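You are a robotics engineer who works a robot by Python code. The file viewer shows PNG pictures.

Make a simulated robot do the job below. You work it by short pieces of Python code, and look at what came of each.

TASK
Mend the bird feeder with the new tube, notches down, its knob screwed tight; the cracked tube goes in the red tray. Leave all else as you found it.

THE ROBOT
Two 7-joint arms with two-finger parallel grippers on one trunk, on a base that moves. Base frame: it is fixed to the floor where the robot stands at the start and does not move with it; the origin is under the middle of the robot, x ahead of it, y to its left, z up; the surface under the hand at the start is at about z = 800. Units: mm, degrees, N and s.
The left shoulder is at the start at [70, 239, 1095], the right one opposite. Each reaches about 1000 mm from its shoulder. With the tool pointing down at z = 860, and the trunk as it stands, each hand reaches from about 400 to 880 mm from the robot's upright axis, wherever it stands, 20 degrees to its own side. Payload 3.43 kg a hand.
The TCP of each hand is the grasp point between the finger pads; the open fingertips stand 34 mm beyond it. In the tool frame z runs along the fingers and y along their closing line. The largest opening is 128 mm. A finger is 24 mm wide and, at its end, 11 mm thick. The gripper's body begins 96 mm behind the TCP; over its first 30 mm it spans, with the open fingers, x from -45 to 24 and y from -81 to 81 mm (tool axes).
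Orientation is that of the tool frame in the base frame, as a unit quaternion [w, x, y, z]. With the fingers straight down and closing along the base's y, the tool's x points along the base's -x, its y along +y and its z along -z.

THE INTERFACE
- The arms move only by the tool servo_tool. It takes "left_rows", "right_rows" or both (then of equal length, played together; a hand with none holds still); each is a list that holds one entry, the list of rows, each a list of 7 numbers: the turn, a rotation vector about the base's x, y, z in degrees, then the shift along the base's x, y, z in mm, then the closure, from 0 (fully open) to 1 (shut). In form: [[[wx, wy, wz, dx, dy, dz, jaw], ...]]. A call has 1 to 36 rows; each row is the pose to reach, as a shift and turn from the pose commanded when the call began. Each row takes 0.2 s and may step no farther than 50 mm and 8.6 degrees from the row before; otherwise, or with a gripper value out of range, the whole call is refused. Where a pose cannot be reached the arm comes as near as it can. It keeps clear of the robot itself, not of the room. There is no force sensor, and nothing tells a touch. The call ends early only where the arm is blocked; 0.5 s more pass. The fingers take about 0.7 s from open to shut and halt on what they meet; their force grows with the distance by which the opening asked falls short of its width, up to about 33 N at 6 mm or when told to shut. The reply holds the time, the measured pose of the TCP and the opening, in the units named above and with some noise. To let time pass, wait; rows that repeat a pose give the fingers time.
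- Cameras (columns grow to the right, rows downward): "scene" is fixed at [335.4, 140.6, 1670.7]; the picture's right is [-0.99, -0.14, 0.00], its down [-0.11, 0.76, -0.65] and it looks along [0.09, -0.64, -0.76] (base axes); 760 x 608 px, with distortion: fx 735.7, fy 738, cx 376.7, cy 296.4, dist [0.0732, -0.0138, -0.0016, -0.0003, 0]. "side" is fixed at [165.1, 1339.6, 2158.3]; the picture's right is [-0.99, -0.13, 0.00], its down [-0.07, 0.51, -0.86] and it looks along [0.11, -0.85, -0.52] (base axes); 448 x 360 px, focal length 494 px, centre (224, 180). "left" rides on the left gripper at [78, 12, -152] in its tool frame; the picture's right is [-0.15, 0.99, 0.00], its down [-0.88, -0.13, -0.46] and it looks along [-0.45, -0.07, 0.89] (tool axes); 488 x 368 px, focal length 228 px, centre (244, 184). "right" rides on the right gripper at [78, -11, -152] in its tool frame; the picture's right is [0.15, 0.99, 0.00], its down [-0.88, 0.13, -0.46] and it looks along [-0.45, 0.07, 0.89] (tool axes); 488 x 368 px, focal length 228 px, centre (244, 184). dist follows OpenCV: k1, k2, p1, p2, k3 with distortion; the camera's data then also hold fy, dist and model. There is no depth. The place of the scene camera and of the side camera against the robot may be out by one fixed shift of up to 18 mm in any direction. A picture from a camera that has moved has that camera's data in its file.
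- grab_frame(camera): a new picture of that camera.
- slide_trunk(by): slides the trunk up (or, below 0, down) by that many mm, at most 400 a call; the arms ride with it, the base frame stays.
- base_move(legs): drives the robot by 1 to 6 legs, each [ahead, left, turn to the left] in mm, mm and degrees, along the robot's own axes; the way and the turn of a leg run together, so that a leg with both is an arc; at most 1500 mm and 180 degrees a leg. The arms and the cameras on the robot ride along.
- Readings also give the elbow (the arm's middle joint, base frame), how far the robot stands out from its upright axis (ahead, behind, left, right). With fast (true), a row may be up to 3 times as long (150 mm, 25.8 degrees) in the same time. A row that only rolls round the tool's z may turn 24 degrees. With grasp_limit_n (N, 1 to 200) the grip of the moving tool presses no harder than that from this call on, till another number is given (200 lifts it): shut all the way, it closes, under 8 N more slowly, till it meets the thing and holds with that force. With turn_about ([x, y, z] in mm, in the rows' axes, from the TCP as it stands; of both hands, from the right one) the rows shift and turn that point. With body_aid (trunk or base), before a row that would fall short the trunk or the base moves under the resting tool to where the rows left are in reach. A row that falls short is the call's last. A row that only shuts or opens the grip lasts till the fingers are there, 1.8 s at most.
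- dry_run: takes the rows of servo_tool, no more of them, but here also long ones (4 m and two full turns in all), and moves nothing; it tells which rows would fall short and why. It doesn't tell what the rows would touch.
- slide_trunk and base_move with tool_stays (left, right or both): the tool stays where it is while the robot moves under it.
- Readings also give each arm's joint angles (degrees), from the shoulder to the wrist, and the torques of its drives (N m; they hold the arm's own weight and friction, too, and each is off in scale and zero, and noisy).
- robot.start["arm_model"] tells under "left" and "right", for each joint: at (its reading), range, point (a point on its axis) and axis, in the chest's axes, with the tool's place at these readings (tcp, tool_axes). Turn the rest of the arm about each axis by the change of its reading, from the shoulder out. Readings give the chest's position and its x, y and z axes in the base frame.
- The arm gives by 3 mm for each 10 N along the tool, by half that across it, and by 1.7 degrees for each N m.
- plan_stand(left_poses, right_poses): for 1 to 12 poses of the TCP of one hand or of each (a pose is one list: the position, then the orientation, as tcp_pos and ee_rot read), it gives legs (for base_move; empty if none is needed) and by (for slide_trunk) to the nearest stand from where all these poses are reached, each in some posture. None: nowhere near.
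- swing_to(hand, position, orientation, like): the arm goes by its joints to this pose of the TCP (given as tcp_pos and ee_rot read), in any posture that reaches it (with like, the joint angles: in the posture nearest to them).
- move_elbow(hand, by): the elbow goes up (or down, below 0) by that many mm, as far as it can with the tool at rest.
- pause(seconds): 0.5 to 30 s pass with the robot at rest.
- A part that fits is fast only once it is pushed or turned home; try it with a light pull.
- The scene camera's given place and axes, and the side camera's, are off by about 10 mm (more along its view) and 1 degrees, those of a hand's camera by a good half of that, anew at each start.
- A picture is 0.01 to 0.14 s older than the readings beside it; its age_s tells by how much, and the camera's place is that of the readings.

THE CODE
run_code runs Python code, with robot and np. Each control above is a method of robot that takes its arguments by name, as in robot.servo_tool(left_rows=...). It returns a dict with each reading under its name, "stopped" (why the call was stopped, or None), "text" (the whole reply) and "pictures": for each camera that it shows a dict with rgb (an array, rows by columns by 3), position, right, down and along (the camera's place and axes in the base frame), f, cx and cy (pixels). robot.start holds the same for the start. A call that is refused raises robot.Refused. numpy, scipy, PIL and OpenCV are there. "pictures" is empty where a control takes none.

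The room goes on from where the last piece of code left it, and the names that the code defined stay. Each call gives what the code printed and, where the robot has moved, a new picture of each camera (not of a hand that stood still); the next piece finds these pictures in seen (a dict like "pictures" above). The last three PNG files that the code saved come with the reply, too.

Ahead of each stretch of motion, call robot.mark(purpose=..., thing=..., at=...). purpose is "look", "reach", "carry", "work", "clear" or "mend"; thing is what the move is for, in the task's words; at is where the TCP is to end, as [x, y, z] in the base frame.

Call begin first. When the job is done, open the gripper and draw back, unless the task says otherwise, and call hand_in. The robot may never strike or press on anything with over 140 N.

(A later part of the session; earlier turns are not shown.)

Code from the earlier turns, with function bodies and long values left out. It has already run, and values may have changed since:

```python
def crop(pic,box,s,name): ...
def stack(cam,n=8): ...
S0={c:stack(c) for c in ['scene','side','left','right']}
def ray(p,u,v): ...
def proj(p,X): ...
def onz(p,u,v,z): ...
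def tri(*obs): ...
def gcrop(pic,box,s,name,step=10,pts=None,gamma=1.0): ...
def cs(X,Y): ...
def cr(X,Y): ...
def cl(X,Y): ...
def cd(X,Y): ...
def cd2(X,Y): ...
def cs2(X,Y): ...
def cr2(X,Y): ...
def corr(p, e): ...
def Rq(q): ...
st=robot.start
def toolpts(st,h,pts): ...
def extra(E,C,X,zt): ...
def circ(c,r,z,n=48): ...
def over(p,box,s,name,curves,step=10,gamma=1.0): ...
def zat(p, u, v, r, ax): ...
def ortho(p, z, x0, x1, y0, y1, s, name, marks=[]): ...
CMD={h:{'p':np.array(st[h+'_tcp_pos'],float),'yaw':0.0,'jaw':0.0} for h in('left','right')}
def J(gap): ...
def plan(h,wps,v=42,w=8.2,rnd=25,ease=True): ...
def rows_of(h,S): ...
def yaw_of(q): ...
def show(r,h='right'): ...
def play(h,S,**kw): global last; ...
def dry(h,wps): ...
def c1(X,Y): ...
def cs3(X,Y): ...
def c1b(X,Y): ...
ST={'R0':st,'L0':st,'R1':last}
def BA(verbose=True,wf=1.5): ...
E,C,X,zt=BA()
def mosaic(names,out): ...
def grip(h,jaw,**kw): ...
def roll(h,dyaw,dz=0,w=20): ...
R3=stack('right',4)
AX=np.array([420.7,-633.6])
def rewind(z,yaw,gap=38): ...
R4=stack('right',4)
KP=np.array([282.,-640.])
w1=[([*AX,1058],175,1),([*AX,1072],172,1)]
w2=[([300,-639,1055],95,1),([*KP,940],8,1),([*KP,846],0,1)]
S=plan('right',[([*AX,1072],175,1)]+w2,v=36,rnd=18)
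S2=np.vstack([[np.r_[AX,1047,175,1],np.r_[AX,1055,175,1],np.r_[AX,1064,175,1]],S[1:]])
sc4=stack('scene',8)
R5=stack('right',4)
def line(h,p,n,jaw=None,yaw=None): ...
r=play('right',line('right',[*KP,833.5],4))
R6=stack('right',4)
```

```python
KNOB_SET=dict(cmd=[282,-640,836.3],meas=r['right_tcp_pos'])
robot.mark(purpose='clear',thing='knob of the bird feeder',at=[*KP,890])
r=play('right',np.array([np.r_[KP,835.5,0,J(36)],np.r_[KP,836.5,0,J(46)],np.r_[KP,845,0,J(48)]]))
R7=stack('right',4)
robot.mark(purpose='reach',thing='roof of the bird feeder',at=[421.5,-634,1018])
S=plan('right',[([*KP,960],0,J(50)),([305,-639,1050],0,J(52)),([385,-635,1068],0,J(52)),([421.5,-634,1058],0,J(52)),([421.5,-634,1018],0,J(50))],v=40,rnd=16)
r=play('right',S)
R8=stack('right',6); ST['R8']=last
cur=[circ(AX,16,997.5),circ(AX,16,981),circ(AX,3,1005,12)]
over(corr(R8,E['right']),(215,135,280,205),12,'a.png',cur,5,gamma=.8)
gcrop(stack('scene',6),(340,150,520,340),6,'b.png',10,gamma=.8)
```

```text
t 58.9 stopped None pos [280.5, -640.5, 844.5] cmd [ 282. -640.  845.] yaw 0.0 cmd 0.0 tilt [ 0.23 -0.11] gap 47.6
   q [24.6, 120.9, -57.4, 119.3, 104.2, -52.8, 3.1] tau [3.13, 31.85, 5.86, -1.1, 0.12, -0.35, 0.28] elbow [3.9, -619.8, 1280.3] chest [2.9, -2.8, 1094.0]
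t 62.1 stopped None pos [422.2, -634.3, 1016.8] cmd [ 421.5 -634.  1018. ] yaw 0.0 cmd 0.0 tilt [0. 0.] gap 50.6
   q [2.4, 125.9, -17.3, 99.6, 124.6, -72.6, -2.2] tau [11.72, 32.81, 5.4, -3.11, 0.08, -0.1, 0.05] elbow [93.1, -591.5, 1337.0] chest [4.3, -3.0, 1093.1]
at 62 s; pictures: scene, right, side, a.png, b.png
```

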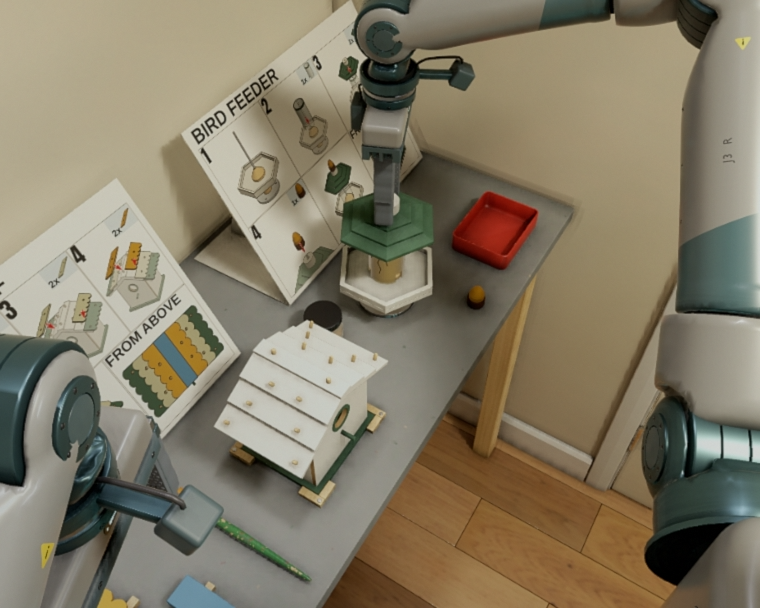

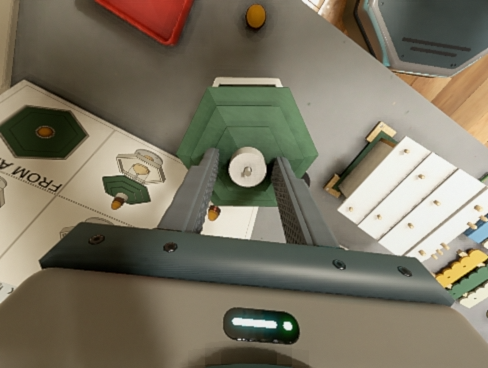

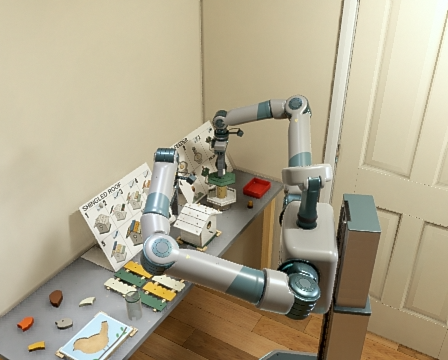

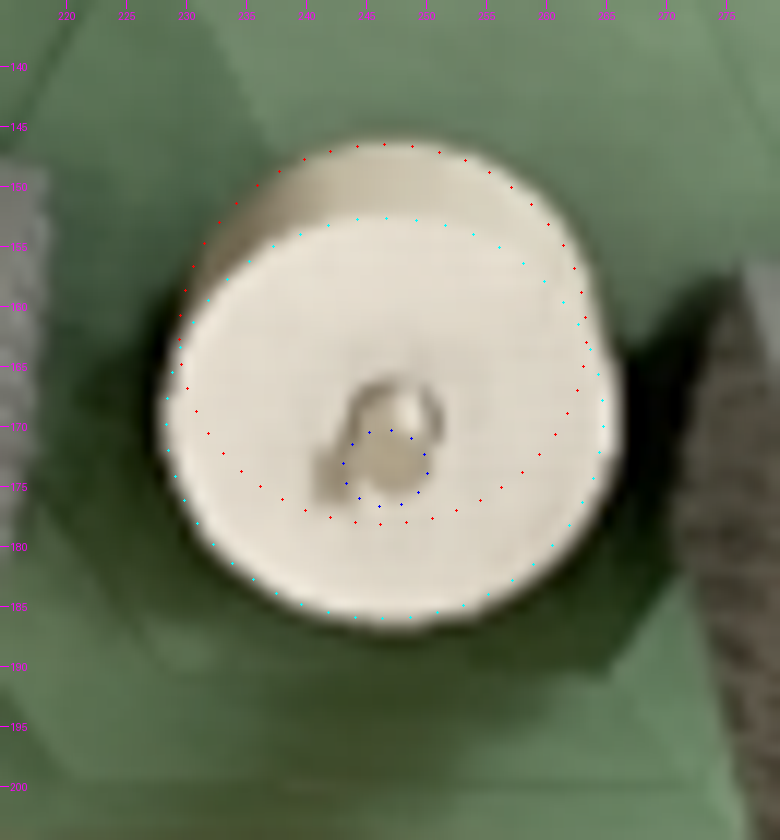

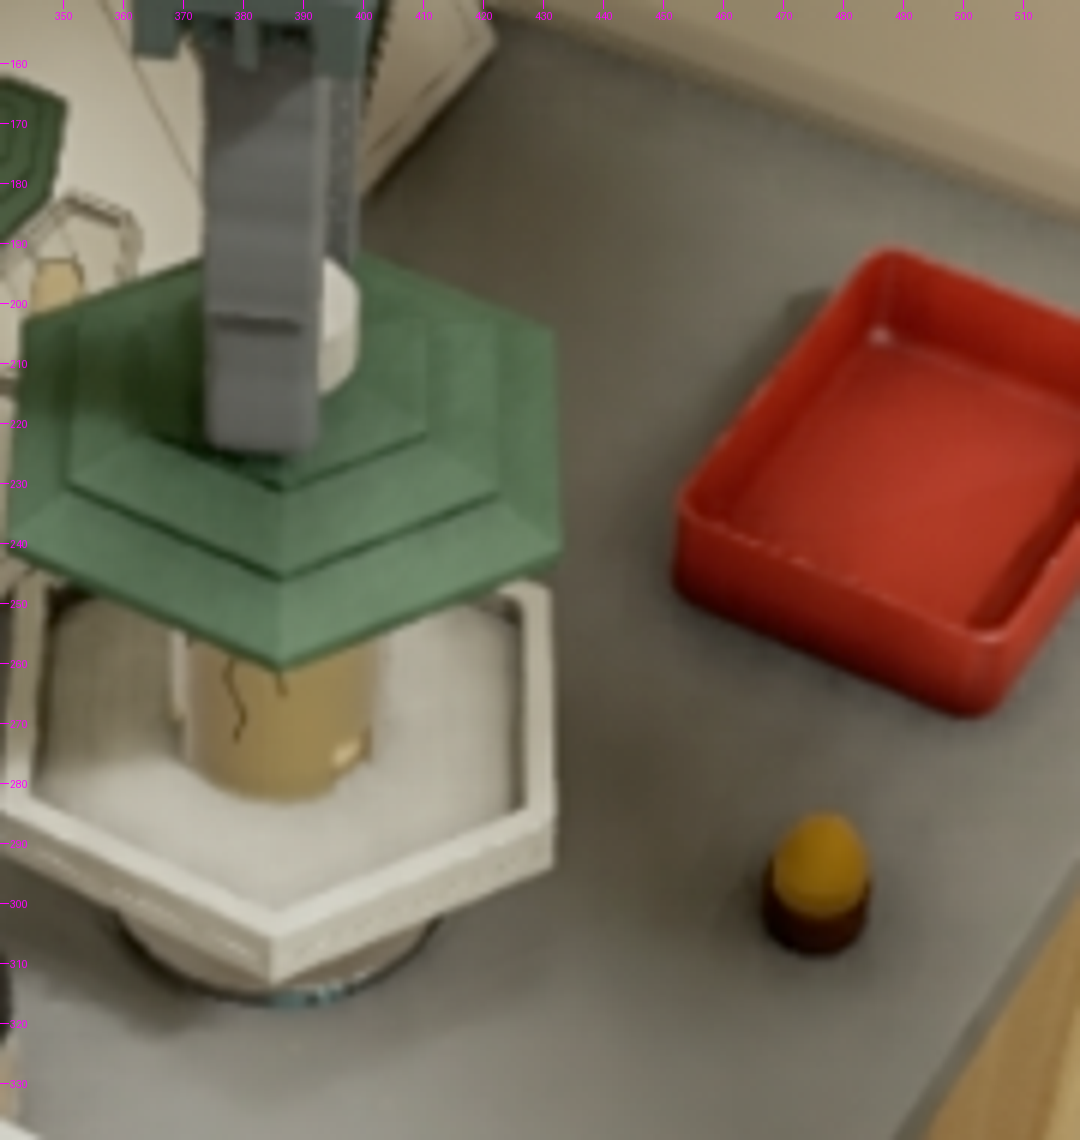

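```python
R5c=corr(R5,E['right']); R8c=corr(R8,E['right'])
print('edge',[onz(R5c,150+a/5,60+b/5,800).round(1) for a,b in [(200,0),(640,277),(950,492)]])
RG=np.array([420.9,-633.2,1018.0])
r=play('right',np.array([np.r_[RG,0,J(40)]]))
r=grip('right',1.0)
ROOF_GRIP=dict(cmd=RG.copy(),meas=r['right_tcp_pos'])
ROOFREF=stack('right',6)
if 28<r['right_finger_gap']<35:
    robot.mark(purpose='carry',thing='roof of the bird feeder',at=[327,-512,872])
    r=play('right',line('right',RG+[0,0,88],7))
    ROOFUP=stack('right',6); ST['ROOFUP']=last
    gcrop(ROOFUP,(170,70,330,230),6,'a.png',10,gamma=.8)
    sc5=stack('scene',6); gcrop(sc5,(330,120,450,320),6,'b.png',10,gamma=.8)
    gcrop(stack('side',8),(195,135,255,215),12,'c.png',10,gamma=.8)
```

```text
edge [array([ 200.5, -696.5,  800. ]), array([ 233.7, -617.3,  800. ]), array([ 265.6, -549.2,  800. ])]
t 62.7 stopped None pos [420.7, -633.8, 1017.1] cmd [ 420.9 -633.2 1018. ] yaw 0.0 cmd 0.0 tilt [ 0.   -0.11] gap 39.4
   q [2.6, 125.8, -17.5, 99.8, 124.5, -72.6, -2.1] tau [12.55, 34.52, 6.3, -3.69, -0.01, -0.25, 0.17] elbow [90.6, -591.9, 1336.8] chest [4.3, -3.0, 1093.1]
t 63.3 stopped None pos [420.0, -633.6, 1018.0] cmd [ 420.9 -633.2 1018. ] yaw 0.0 cmd 0.0 tilt [ 0.11 -0.11] gap 31.1
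   q [2.4, 125.8, -17.2, 99.6, 124.6, -72.7, -2.2] tau [11.06, 33.6, 6.73, -4.25, 0.05, -0.07, 0.06] elbow [90.6, -590.1, 1339.0] chest [4.3, -3.0, 1093.1]
t 65.2 stopped None pos [419.3, -634.0, 1105.0] cmd [ 420.9 -633.2 1106. ] yaw 0.0 cmd 0.0 tilt [ 0.11 -0.11] gap 31.1
   q [3.7, 130.1, -12.4, 92.6, 130.1, -82.5, -6.0] tau [11.42, 32.92, 6.7, -3.64, 0.17, -0.26, 0.04] elbow [83.3, -571.7, 1366.7] chest [3.3, -3.0, 1094.5]
at 65 s; pictures: scene, right, side, a.png, b.png, c.png
```

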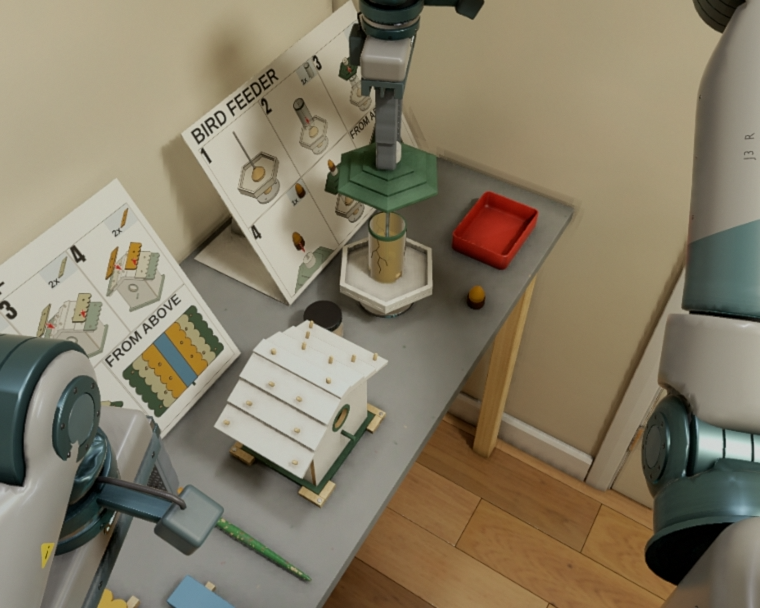

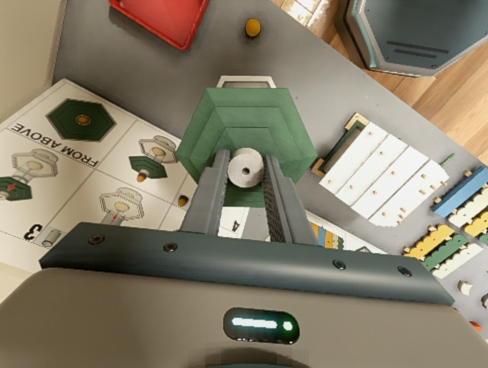

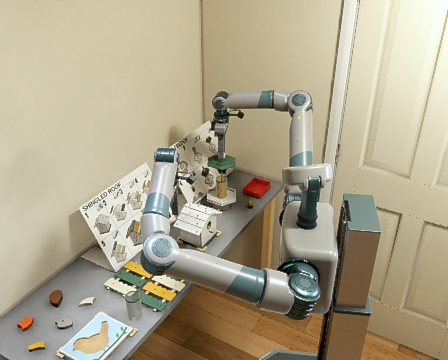

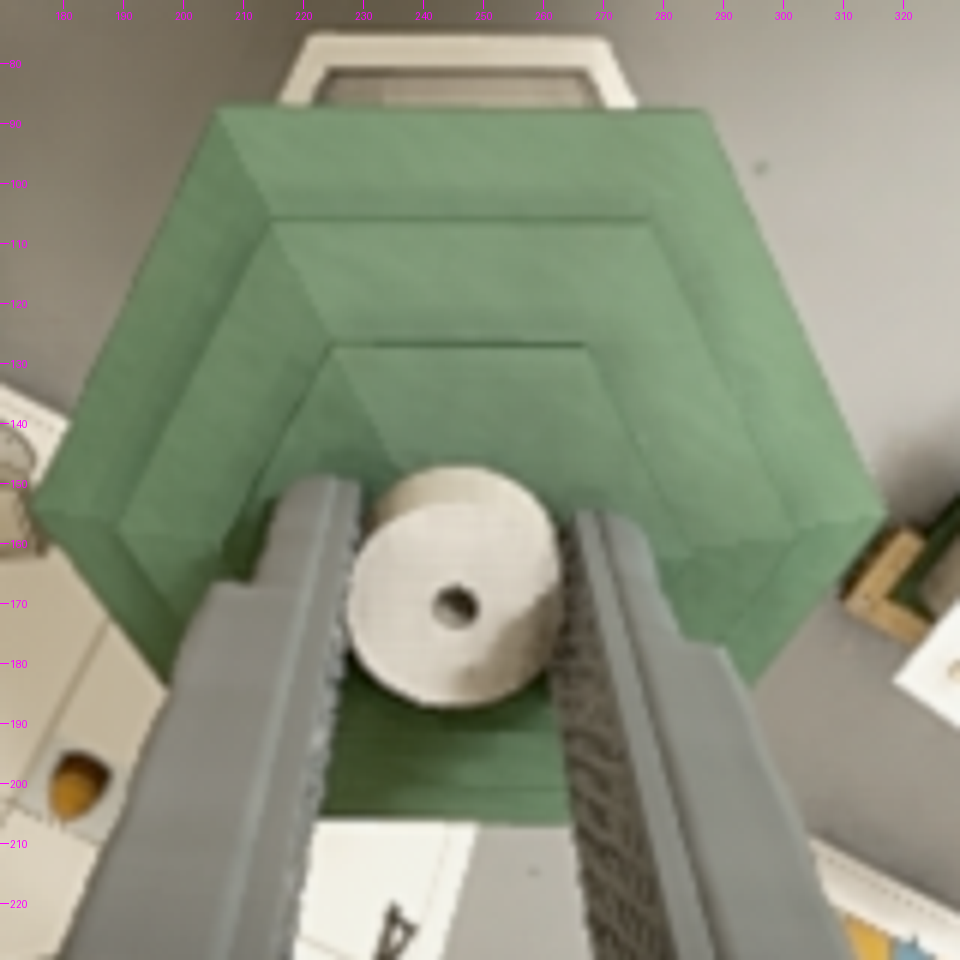

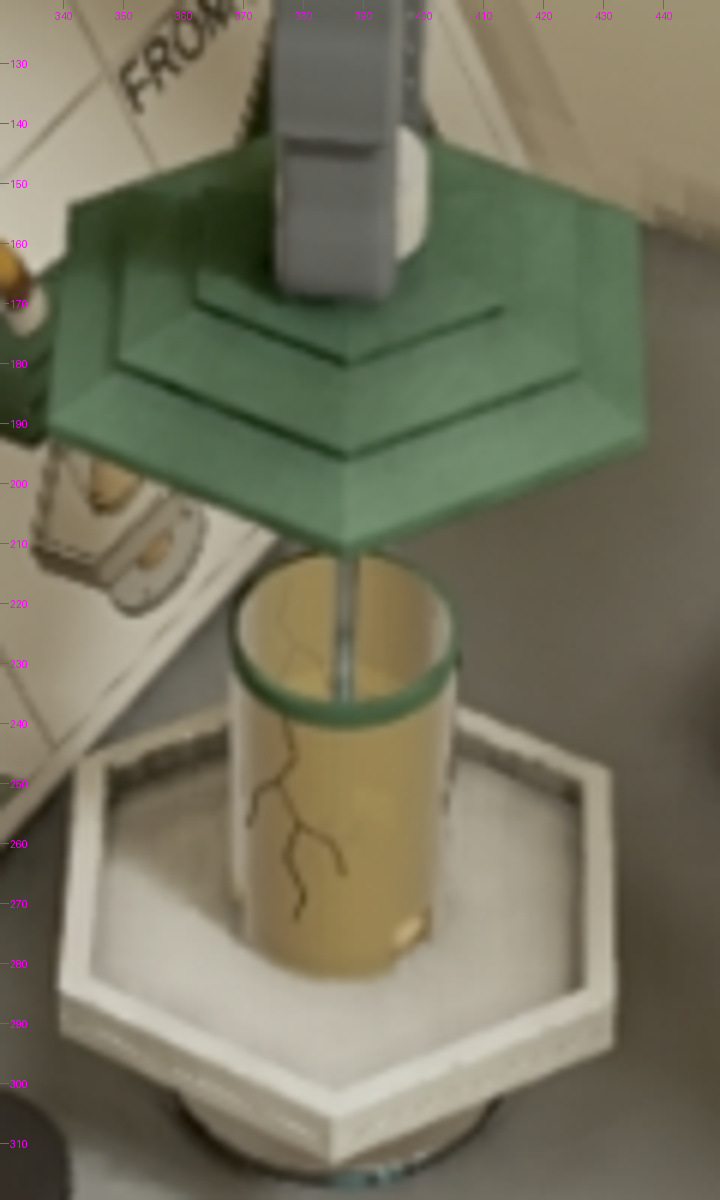

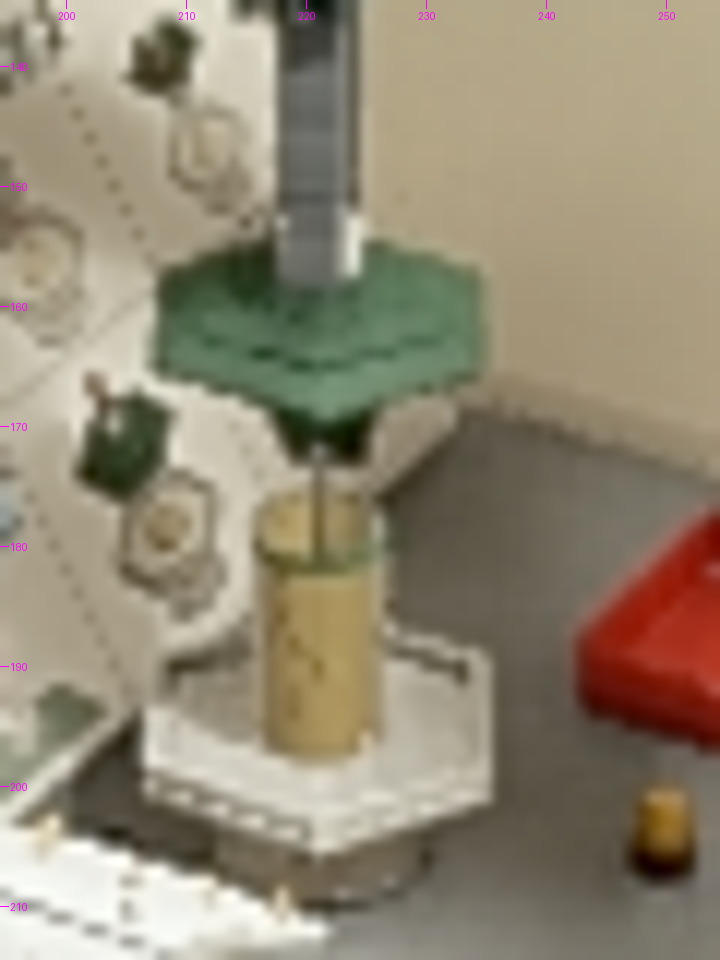

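```python
c=C['sc']
print('top near',zat(c,330+345/6,120+703/6,25.5,AX),'ring bottom',zat(c,330+345/6,120+727/6,26,AX),'bottom',zat(c,330+340/6,120+980/6,25,AX))
print('rod top side',proj(C['sd'],[[*AX,1005]]))
RP=np.array([326.,-511.])
dry('right',[([*RP,1090],0,1),([*RP,865],0,1)])
S=plan('right',[([395,-600,1108],0,1),([335,-522,1085],0,1),([*RP,1010],0,1),([*RP,888],0,1)],v=34,rnd=18)
r=play('right',S)
sc6=stack('scene',6); R9=stack('right',4)
gcrop(sc6,(330,170,520,420),5,'b.png',10,gamma=.8)
gcrop(R9,(150,50,350,250),5,'a.png',10,gamma=.8)
gcrop(stack('side',8),(195,155,275,235),12,'c.png',10,gamma=.8)
```

```text
top near [ 417.1 -608.4  951.2] ring bottom [ 417.  -607.9  943.8] bottom [ 417.1 -608.9  854.4]
rod top side [[221.83097915 168.65353662]]
every row is in reach
t 68.3 stopped None pos [326.0, -512.5, 888.9] cmd [ 326. -511.  888.] yaw 0.0 cmd 0.0 tilt [ 0.11 -0.11] gap 31.1
   q [11.6, 121.7, -32.1, 133.5, 102.8, -56.4, 27.4] tau [7.46, 29.54, 5.84, -1.05, 0.07, -0.24, 0.14] elbow [55.2, -610.7, 1307.4] chest [3.2, -3.0, 1094.7]
at 68 s; pictures: scene, right, side, b.png, a.png, c.png
```

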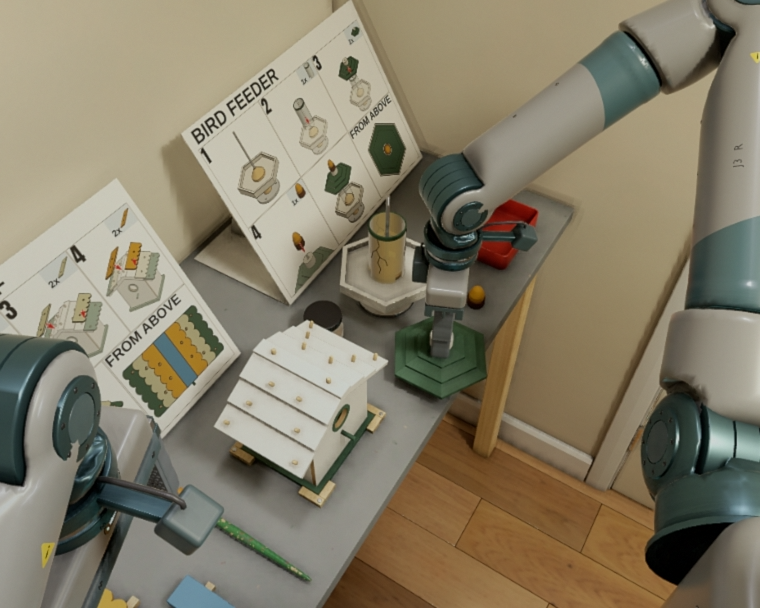

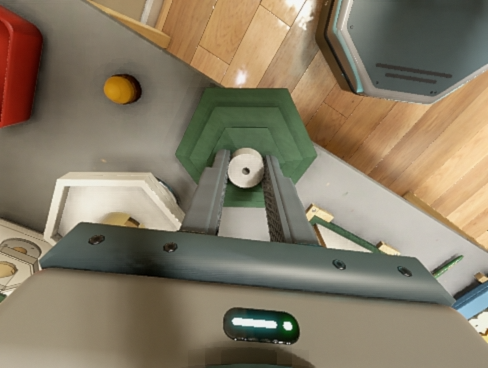

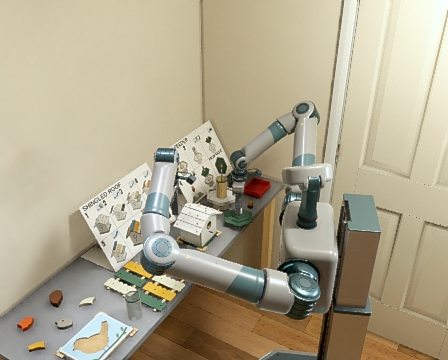

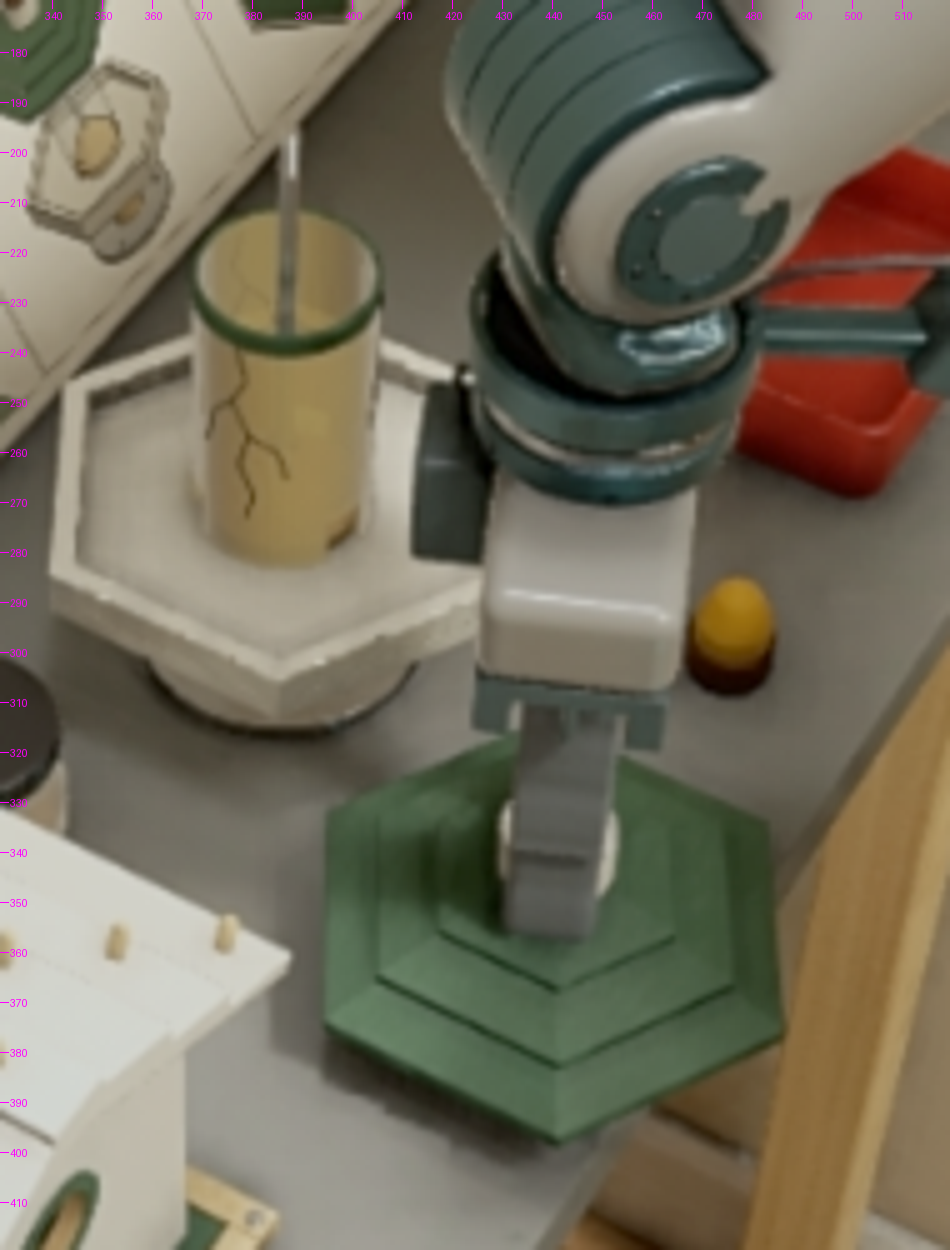

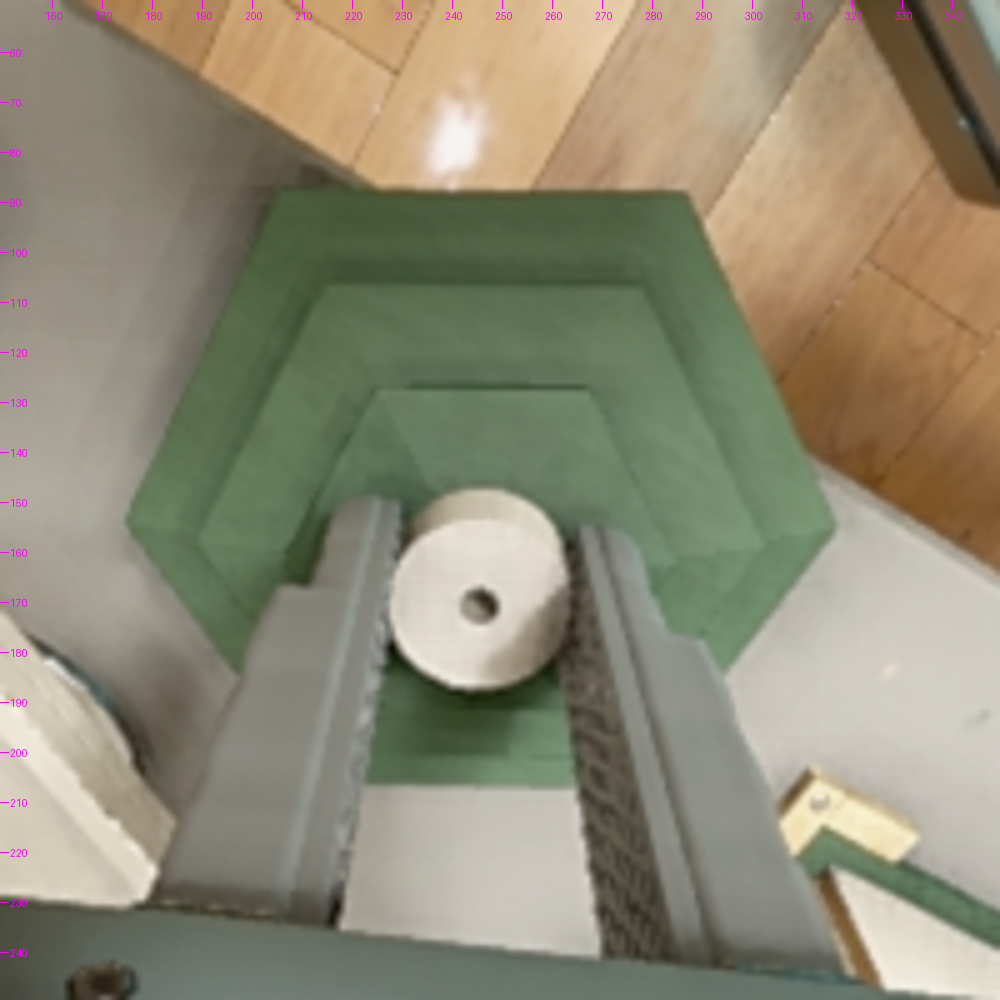

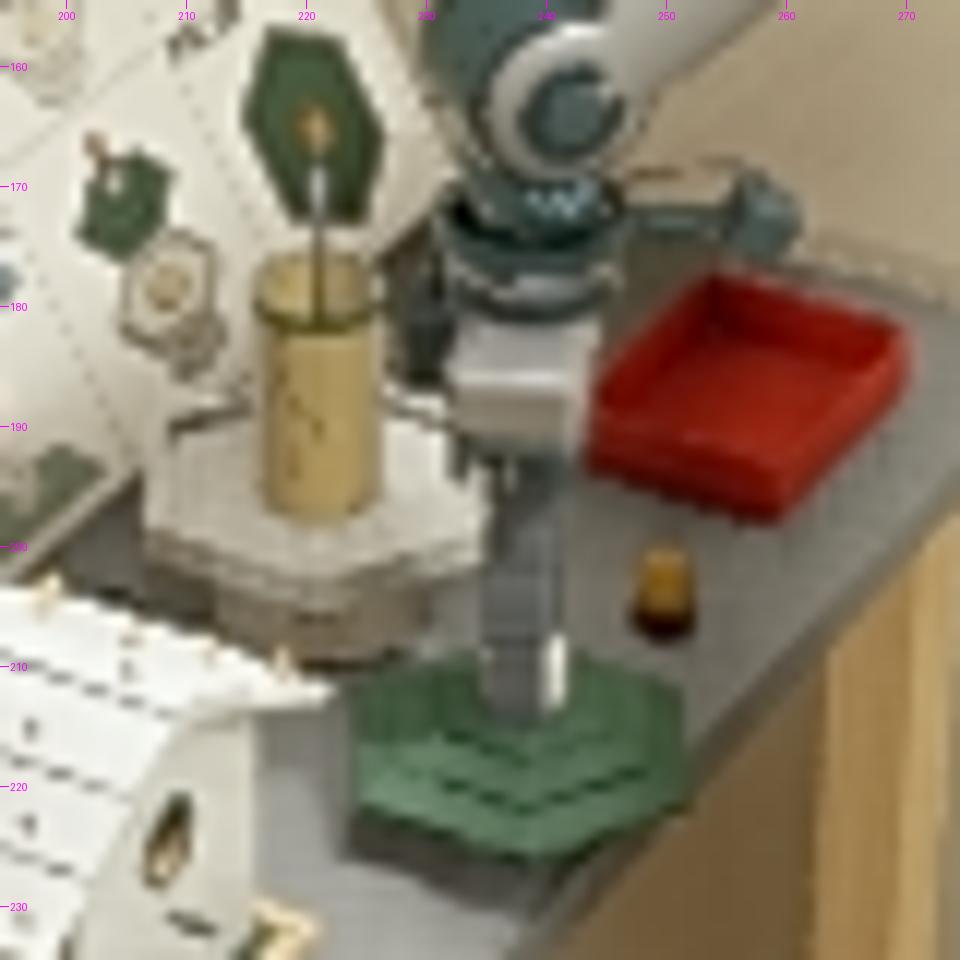

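```python
for z,n in [(873,4),(865,3),(861,2)]:
    r=play('right',line('right',[*RP,z],n))
    if r['right_tcp_pos'][2]-z>1.7: break
R9=stack('right',4); gcrop(R9,(170,70,330,230),6,'a.png',10,gamma=.8)
gcrop(stack('scene',6),(380,300,510,430),7,'b.png',10,gamma=.8)
```

```text
t 69.4 stopped None pos [324.9, -511.4, 873.5] cmd [ 326. -511.  873.] yaw 0.0 cmd 0.0 tilt [ 0.11 -0.11] gap 31.1
   q [10.2, 120.3, -32.6, 133.8, 100.1, -55.3, 29.2] tau [7.54, 29.89, 5.64, -1.01, 0.04, -0.19, 0.2] elbow [63.2, -618.9, 1298.4] chest [3.2, -2.9, 1094.7]
t 70.2 stopped None pos [325.2, -511.4, 864.7] cmd [ 326. -511.  865.] yaw 0.0 cmd 0.0 tilt [ 0.11 -0.11] gap 31.1
   q [9.4, 119.5, -33.0, 133.9, 98.5, -54.8, 30.1] tau [7.66, 31.06, 5.35, -0.96, 0.07, -0.3, 0.18] elbow [64.8, -620.8, 1292.4] chest [3.2, -2.9, 1094.7]
t 70.9 stopped None pos [325.1, -511.1, 864.2] cmd [ 326. -511.  861.] yaw -0.0 cmd 0.0 tilt [0.11 0.23] gap 31.1
   q [9.2, 119.5, -32.9, 134.0, 97.9, -54.7, 30.6] tau [5.65, 26.85, 3.29, -1.39, 0.21, -0.39, 0.11] elbow [64.2, -620.1, 1291.4] chest [2.5, -1.0, 1094.8]
at 71 s; pictures: scene, right, side, a.png, b.png
```

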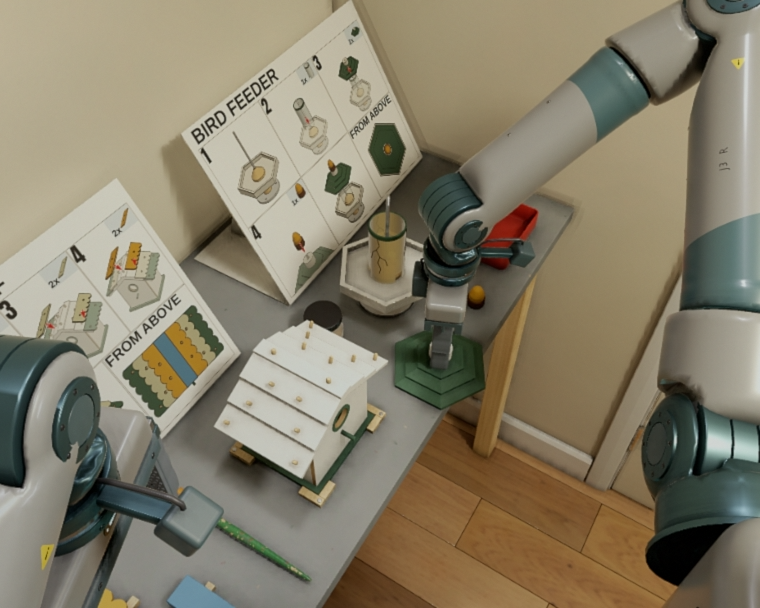

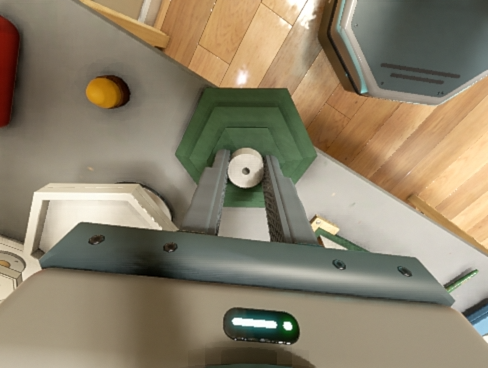

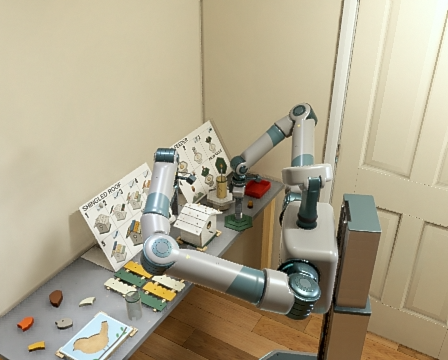

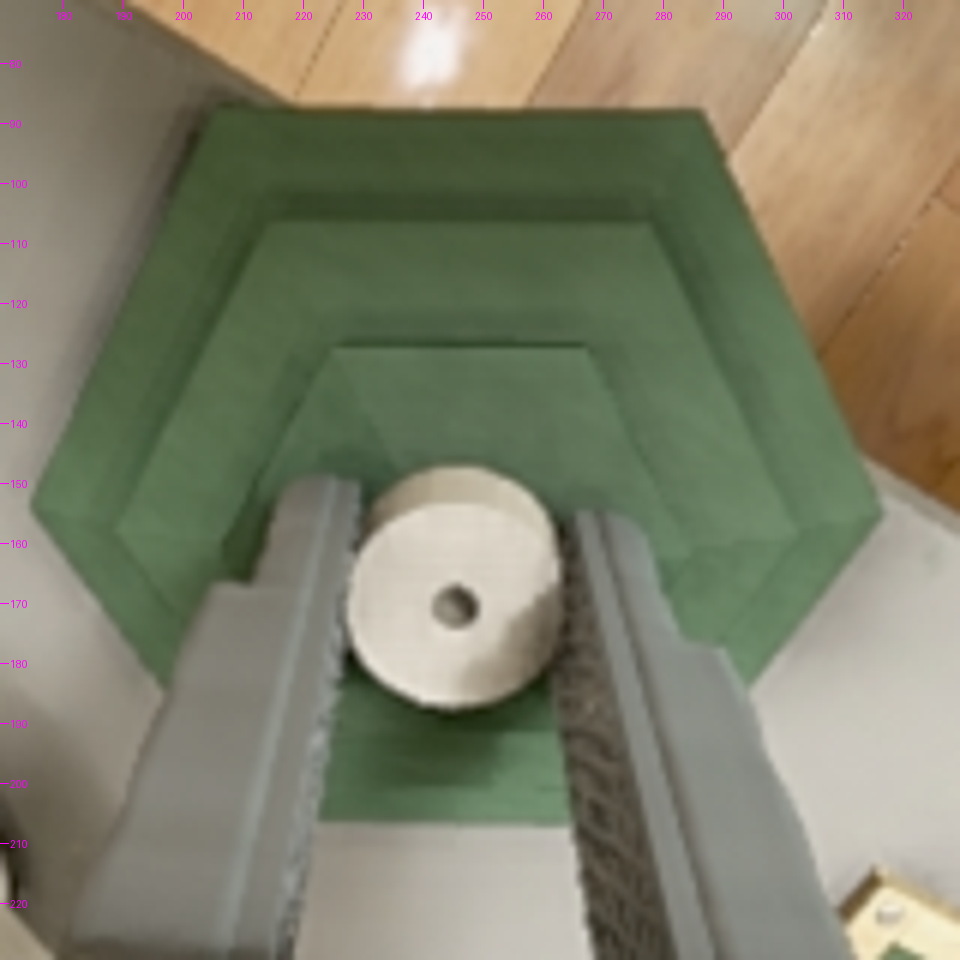

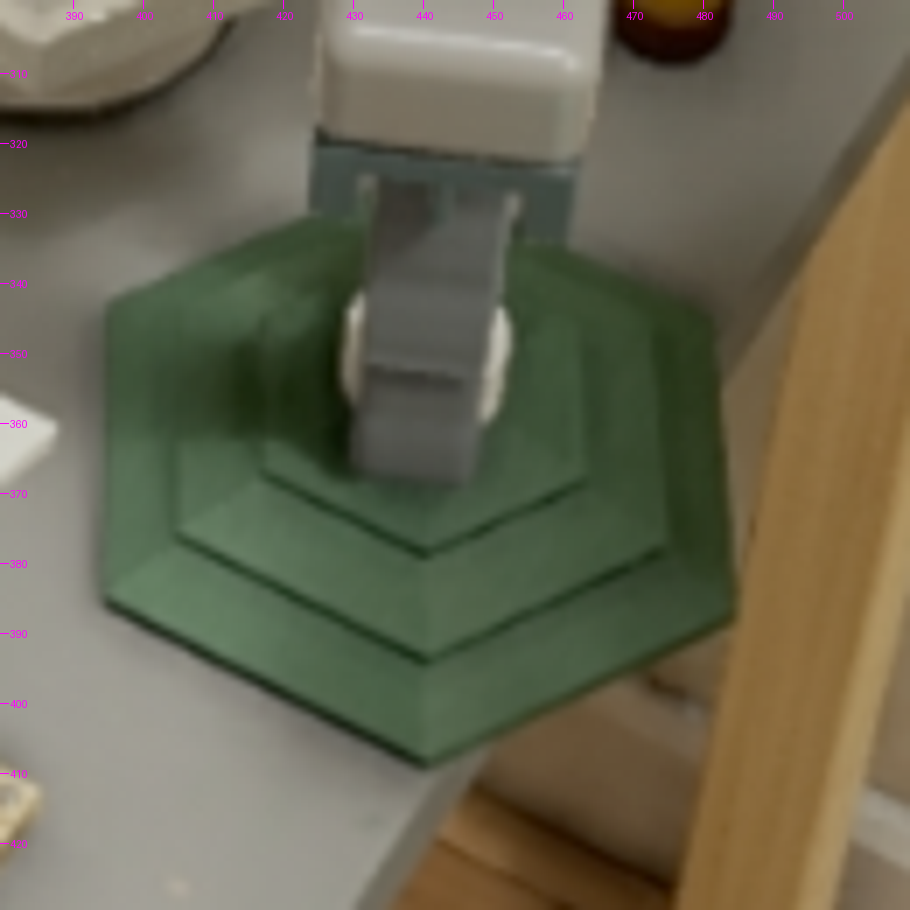

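```python
ROOF_SET=dict(cmd=[326,-511,864.3],meas=r['right_tcp_pos'])
robot.mark(purpose='clear',thing='roof of the bird feeder',at=[*RP,900])
r=play('right',np.array([np.r_[RP,863.5,0,J(40)],np.r_[RP,865,0,J(50)]]))
TG=np.array([421.0,-633.3,953.])
robot.mark(purpose='reach',thing='cracked tube',at=TG.tolist())
S=plan('right',[([*RP,960],0,J(60)),([345,-535,1045],0,J(74)),([400,-607,1062],0,J(78)),([*TG[:2],1050],0,J(78)),(TG,0,J(72))],v=40,rnd=16)
r=play('right',S)
R10=stack('right',6); ST['R10']=last
cur=[circ(AX,25.5,952),circ(AX,25,855),circ(AX,3,1005,12)]
over(corr(R10,E['right']),(190,110,300,240),8,'a.png',cur,5,gamma=.8)
R3c=corr(R3,E['right'])
gcrop(R3,(290,145,400,230),9,'b.png',10,gamma=.8)
```

```text
t 71.6 stopped None pos [323.2, -510.9, 865.2] cmd [ 326. -511.  865.] yaw -0.0 cmd 0.0 tilt [0.11 0.11] gap 50.1
   q [9.4, 119.6, -32.9, 134.1, 98.2, -54.8, 30.4] tau [8.19, 30.65, 4.53, -1.81, 0.08, -0.38, 0.09] elbow [65.4, -622.4, 1293.5] chest [2.7, -1.4, 1094.6]
t 75.2 stopped None pos [418.0, -632.7, 954.3] cmd [ 421.  -633.3  953. ] yaw 0.0 cmd 0.0 tilt [ 0.   -0.23] gap 71.7
   q [2.5, 118.9, -18.4, 103.2, 116.4, -70.0, 2.9] tau [11.07, 33.71, 6.95, -2.64, 0.11, -0.42, 0.04] elbow [94.8, -618.6, 1293.1] chest [3.2, -2.4, 1094.0]
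at 75 s; pictures: scene, right, side, a.png, b.png
```

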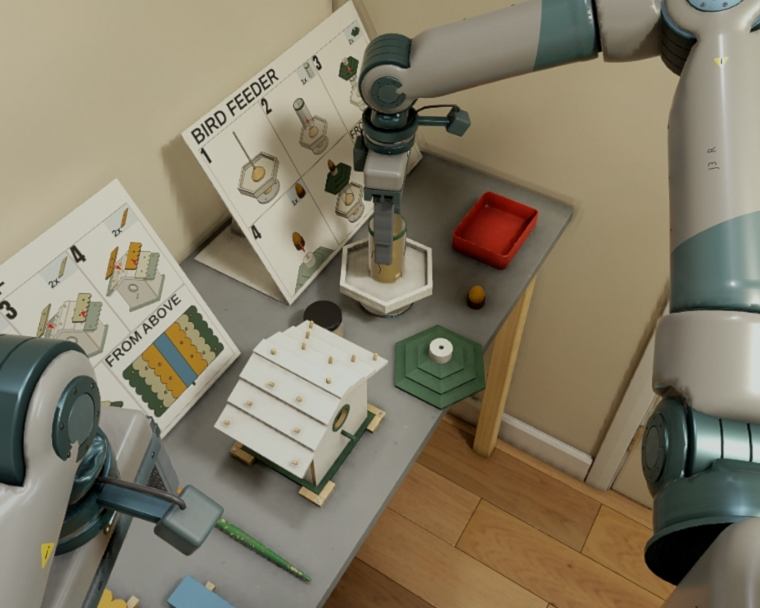

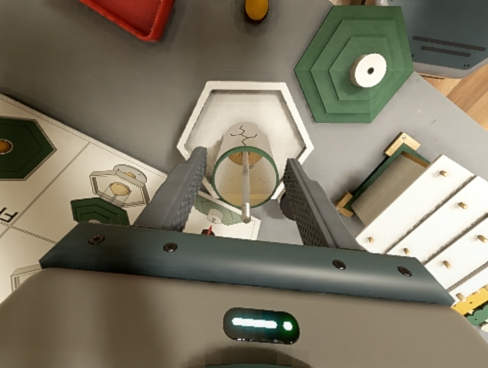

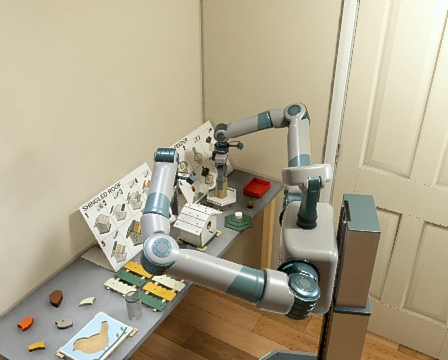

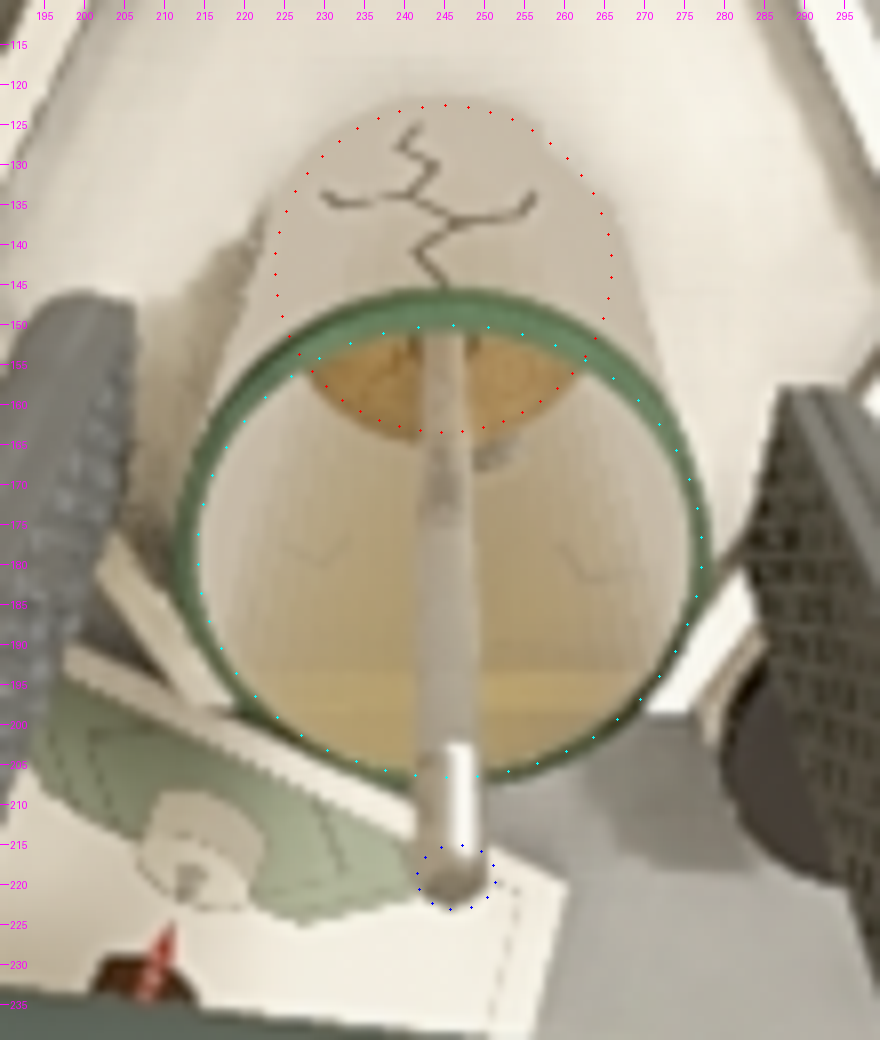

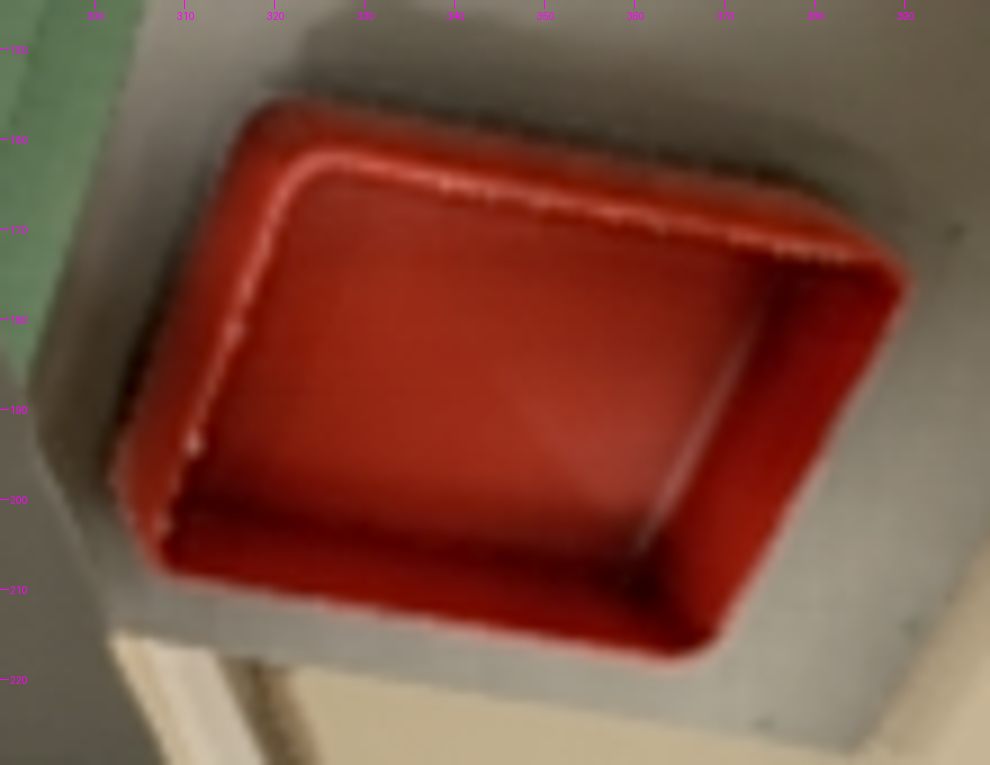

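```python
# camera in the tool frame (constant)
def toolcam(h):
    p=corr(S0[h],E[h]); Rt=Rq(st[h+'_ee_rot']).inv(); q=dict(p)
    q['position']=Rt.apply(p['position']-np.array(st[h+'_tcp_pos']))
    for k in('right','down','along'): q[k]=Rt.apply(p[k])
    return q
TC=toolcam('right'); print(TC['position'])
print('axis px',proj(TC,[[0,0,1],[0,0,20.5],[0,0,-52],[0,0,98]]).round(1))
print('tube top in tool',onz(TC,245.2,181,1).round(1),'collar hole',onz(TC,245.4,170.6,20.5).round(1),'rod',onz(TC,245.6,219.6,-52).round(1))
cors=[tri((R3c,290+a/9,145+b/9),(C['sc'],430+c_/6,140+d/6)) for a,b,c_,d in [(305,165,143,567),(900,272,350,310),(700,650,645,425),(163,560,455,695)]]
print(cors); TRAY=np.mean([c_[0] for c_ in cors],0); print(TRAY)
```

```text
[  79.27510294  -13.78973187 -160.91475929]
axis px [[248.4 181.3]
 [248.1 171.4]
 [249.6 221.5]
 [247.3 144.5]]
tube top in tool [-0.1 -2.6  1. ] collar hole [ 0.4 -2.5 20.5] rod [  1.   -2.5 -52. ]
[(array([ 326.8, -751.1,  832.7]), [1.1, 1.1]), (array([ 278.4, -864.8,  831.4]), [0.3, 0.3]), (array([ 194.4, -829. ,  832.1]), [0.6, 0.6]), (array([ 241.4, -717.4,  831.5]), [1.0, 1.0])]
[ 260.25  -790.575  831.925]
at 75 s; pictures: none, as the robot has not moved
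```

```python
r=grip('right',1.0,grasp_limit_n=14)
OLDREF=stack('right',6); TUBE_GRIP=dict(cmd=TG.copy(),meas=r['right_tcp_pos'],gap=r['right_finger_gap'])
dry('right',[(TG+[0,0,170],0,1),([262,-788,1080],-22,1),([262,-788,899],-22,1)])
if 46<r['right_finger_gap']<57:
    robot.mark(purpose='carry',thing='cracked tube',at=[262,-788,901])
    r=play('right',np.vstack([[np.r_[TG+[0,0,4],0,1],np.r_[TG+[0,0,14],0,1]],[np.r_[TG+[0,0,z],0,1] for z in (32,58,88,118,146,164,172)]]))
    OLDUP=stack('right',6); ST['OLDUP']=last
    gcrop(OLDUP,(190,90,300,240),7,'a.png',10,gamma=.8)
    sc7=stack('scene',8); gcrop(sc7,(330,100,450,320),5,'b.png',10,gamma=.8)
```

```text
t 76.6 stopped None pos [418.0, -632.7, 954.3] cmd [ 421.  -633.3  953. ] yaw 0.1 cmd 0.0 tilt [ 0.   -0.23] gap 53.5
   q [2.3, 118.9, -18.2, 103.0, 116.4, -70.2, 2.9] tau [10.95, 33.3, 7.06, -2.46, 0.17, -0.33, 0.12] elbow [93.8, -619.5, 1295.7] chest [3.1, -2.2, 1094.0]
every row is in reach
t 78.9 stopped None pos [420.1, -633.7, 1125.4] cmd [ 421.  -633.3 1125. ] yaw 0.1 cmd 0.0 tilt [ 0.   -0.34] gap 53.5
   q [4.5, 128.2, -8.3, 90.6, 128.2, -87.5, -4.8] tau [11.04, 32.8, 6.73, -3.61, 0.04, -0.37, 0.13] elbow [81.6, -580.9, 1358.9] chest [4.7, -1.5, 1094.9]
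at 79 s; pictures: scene, right, side, a.png, b.png
```

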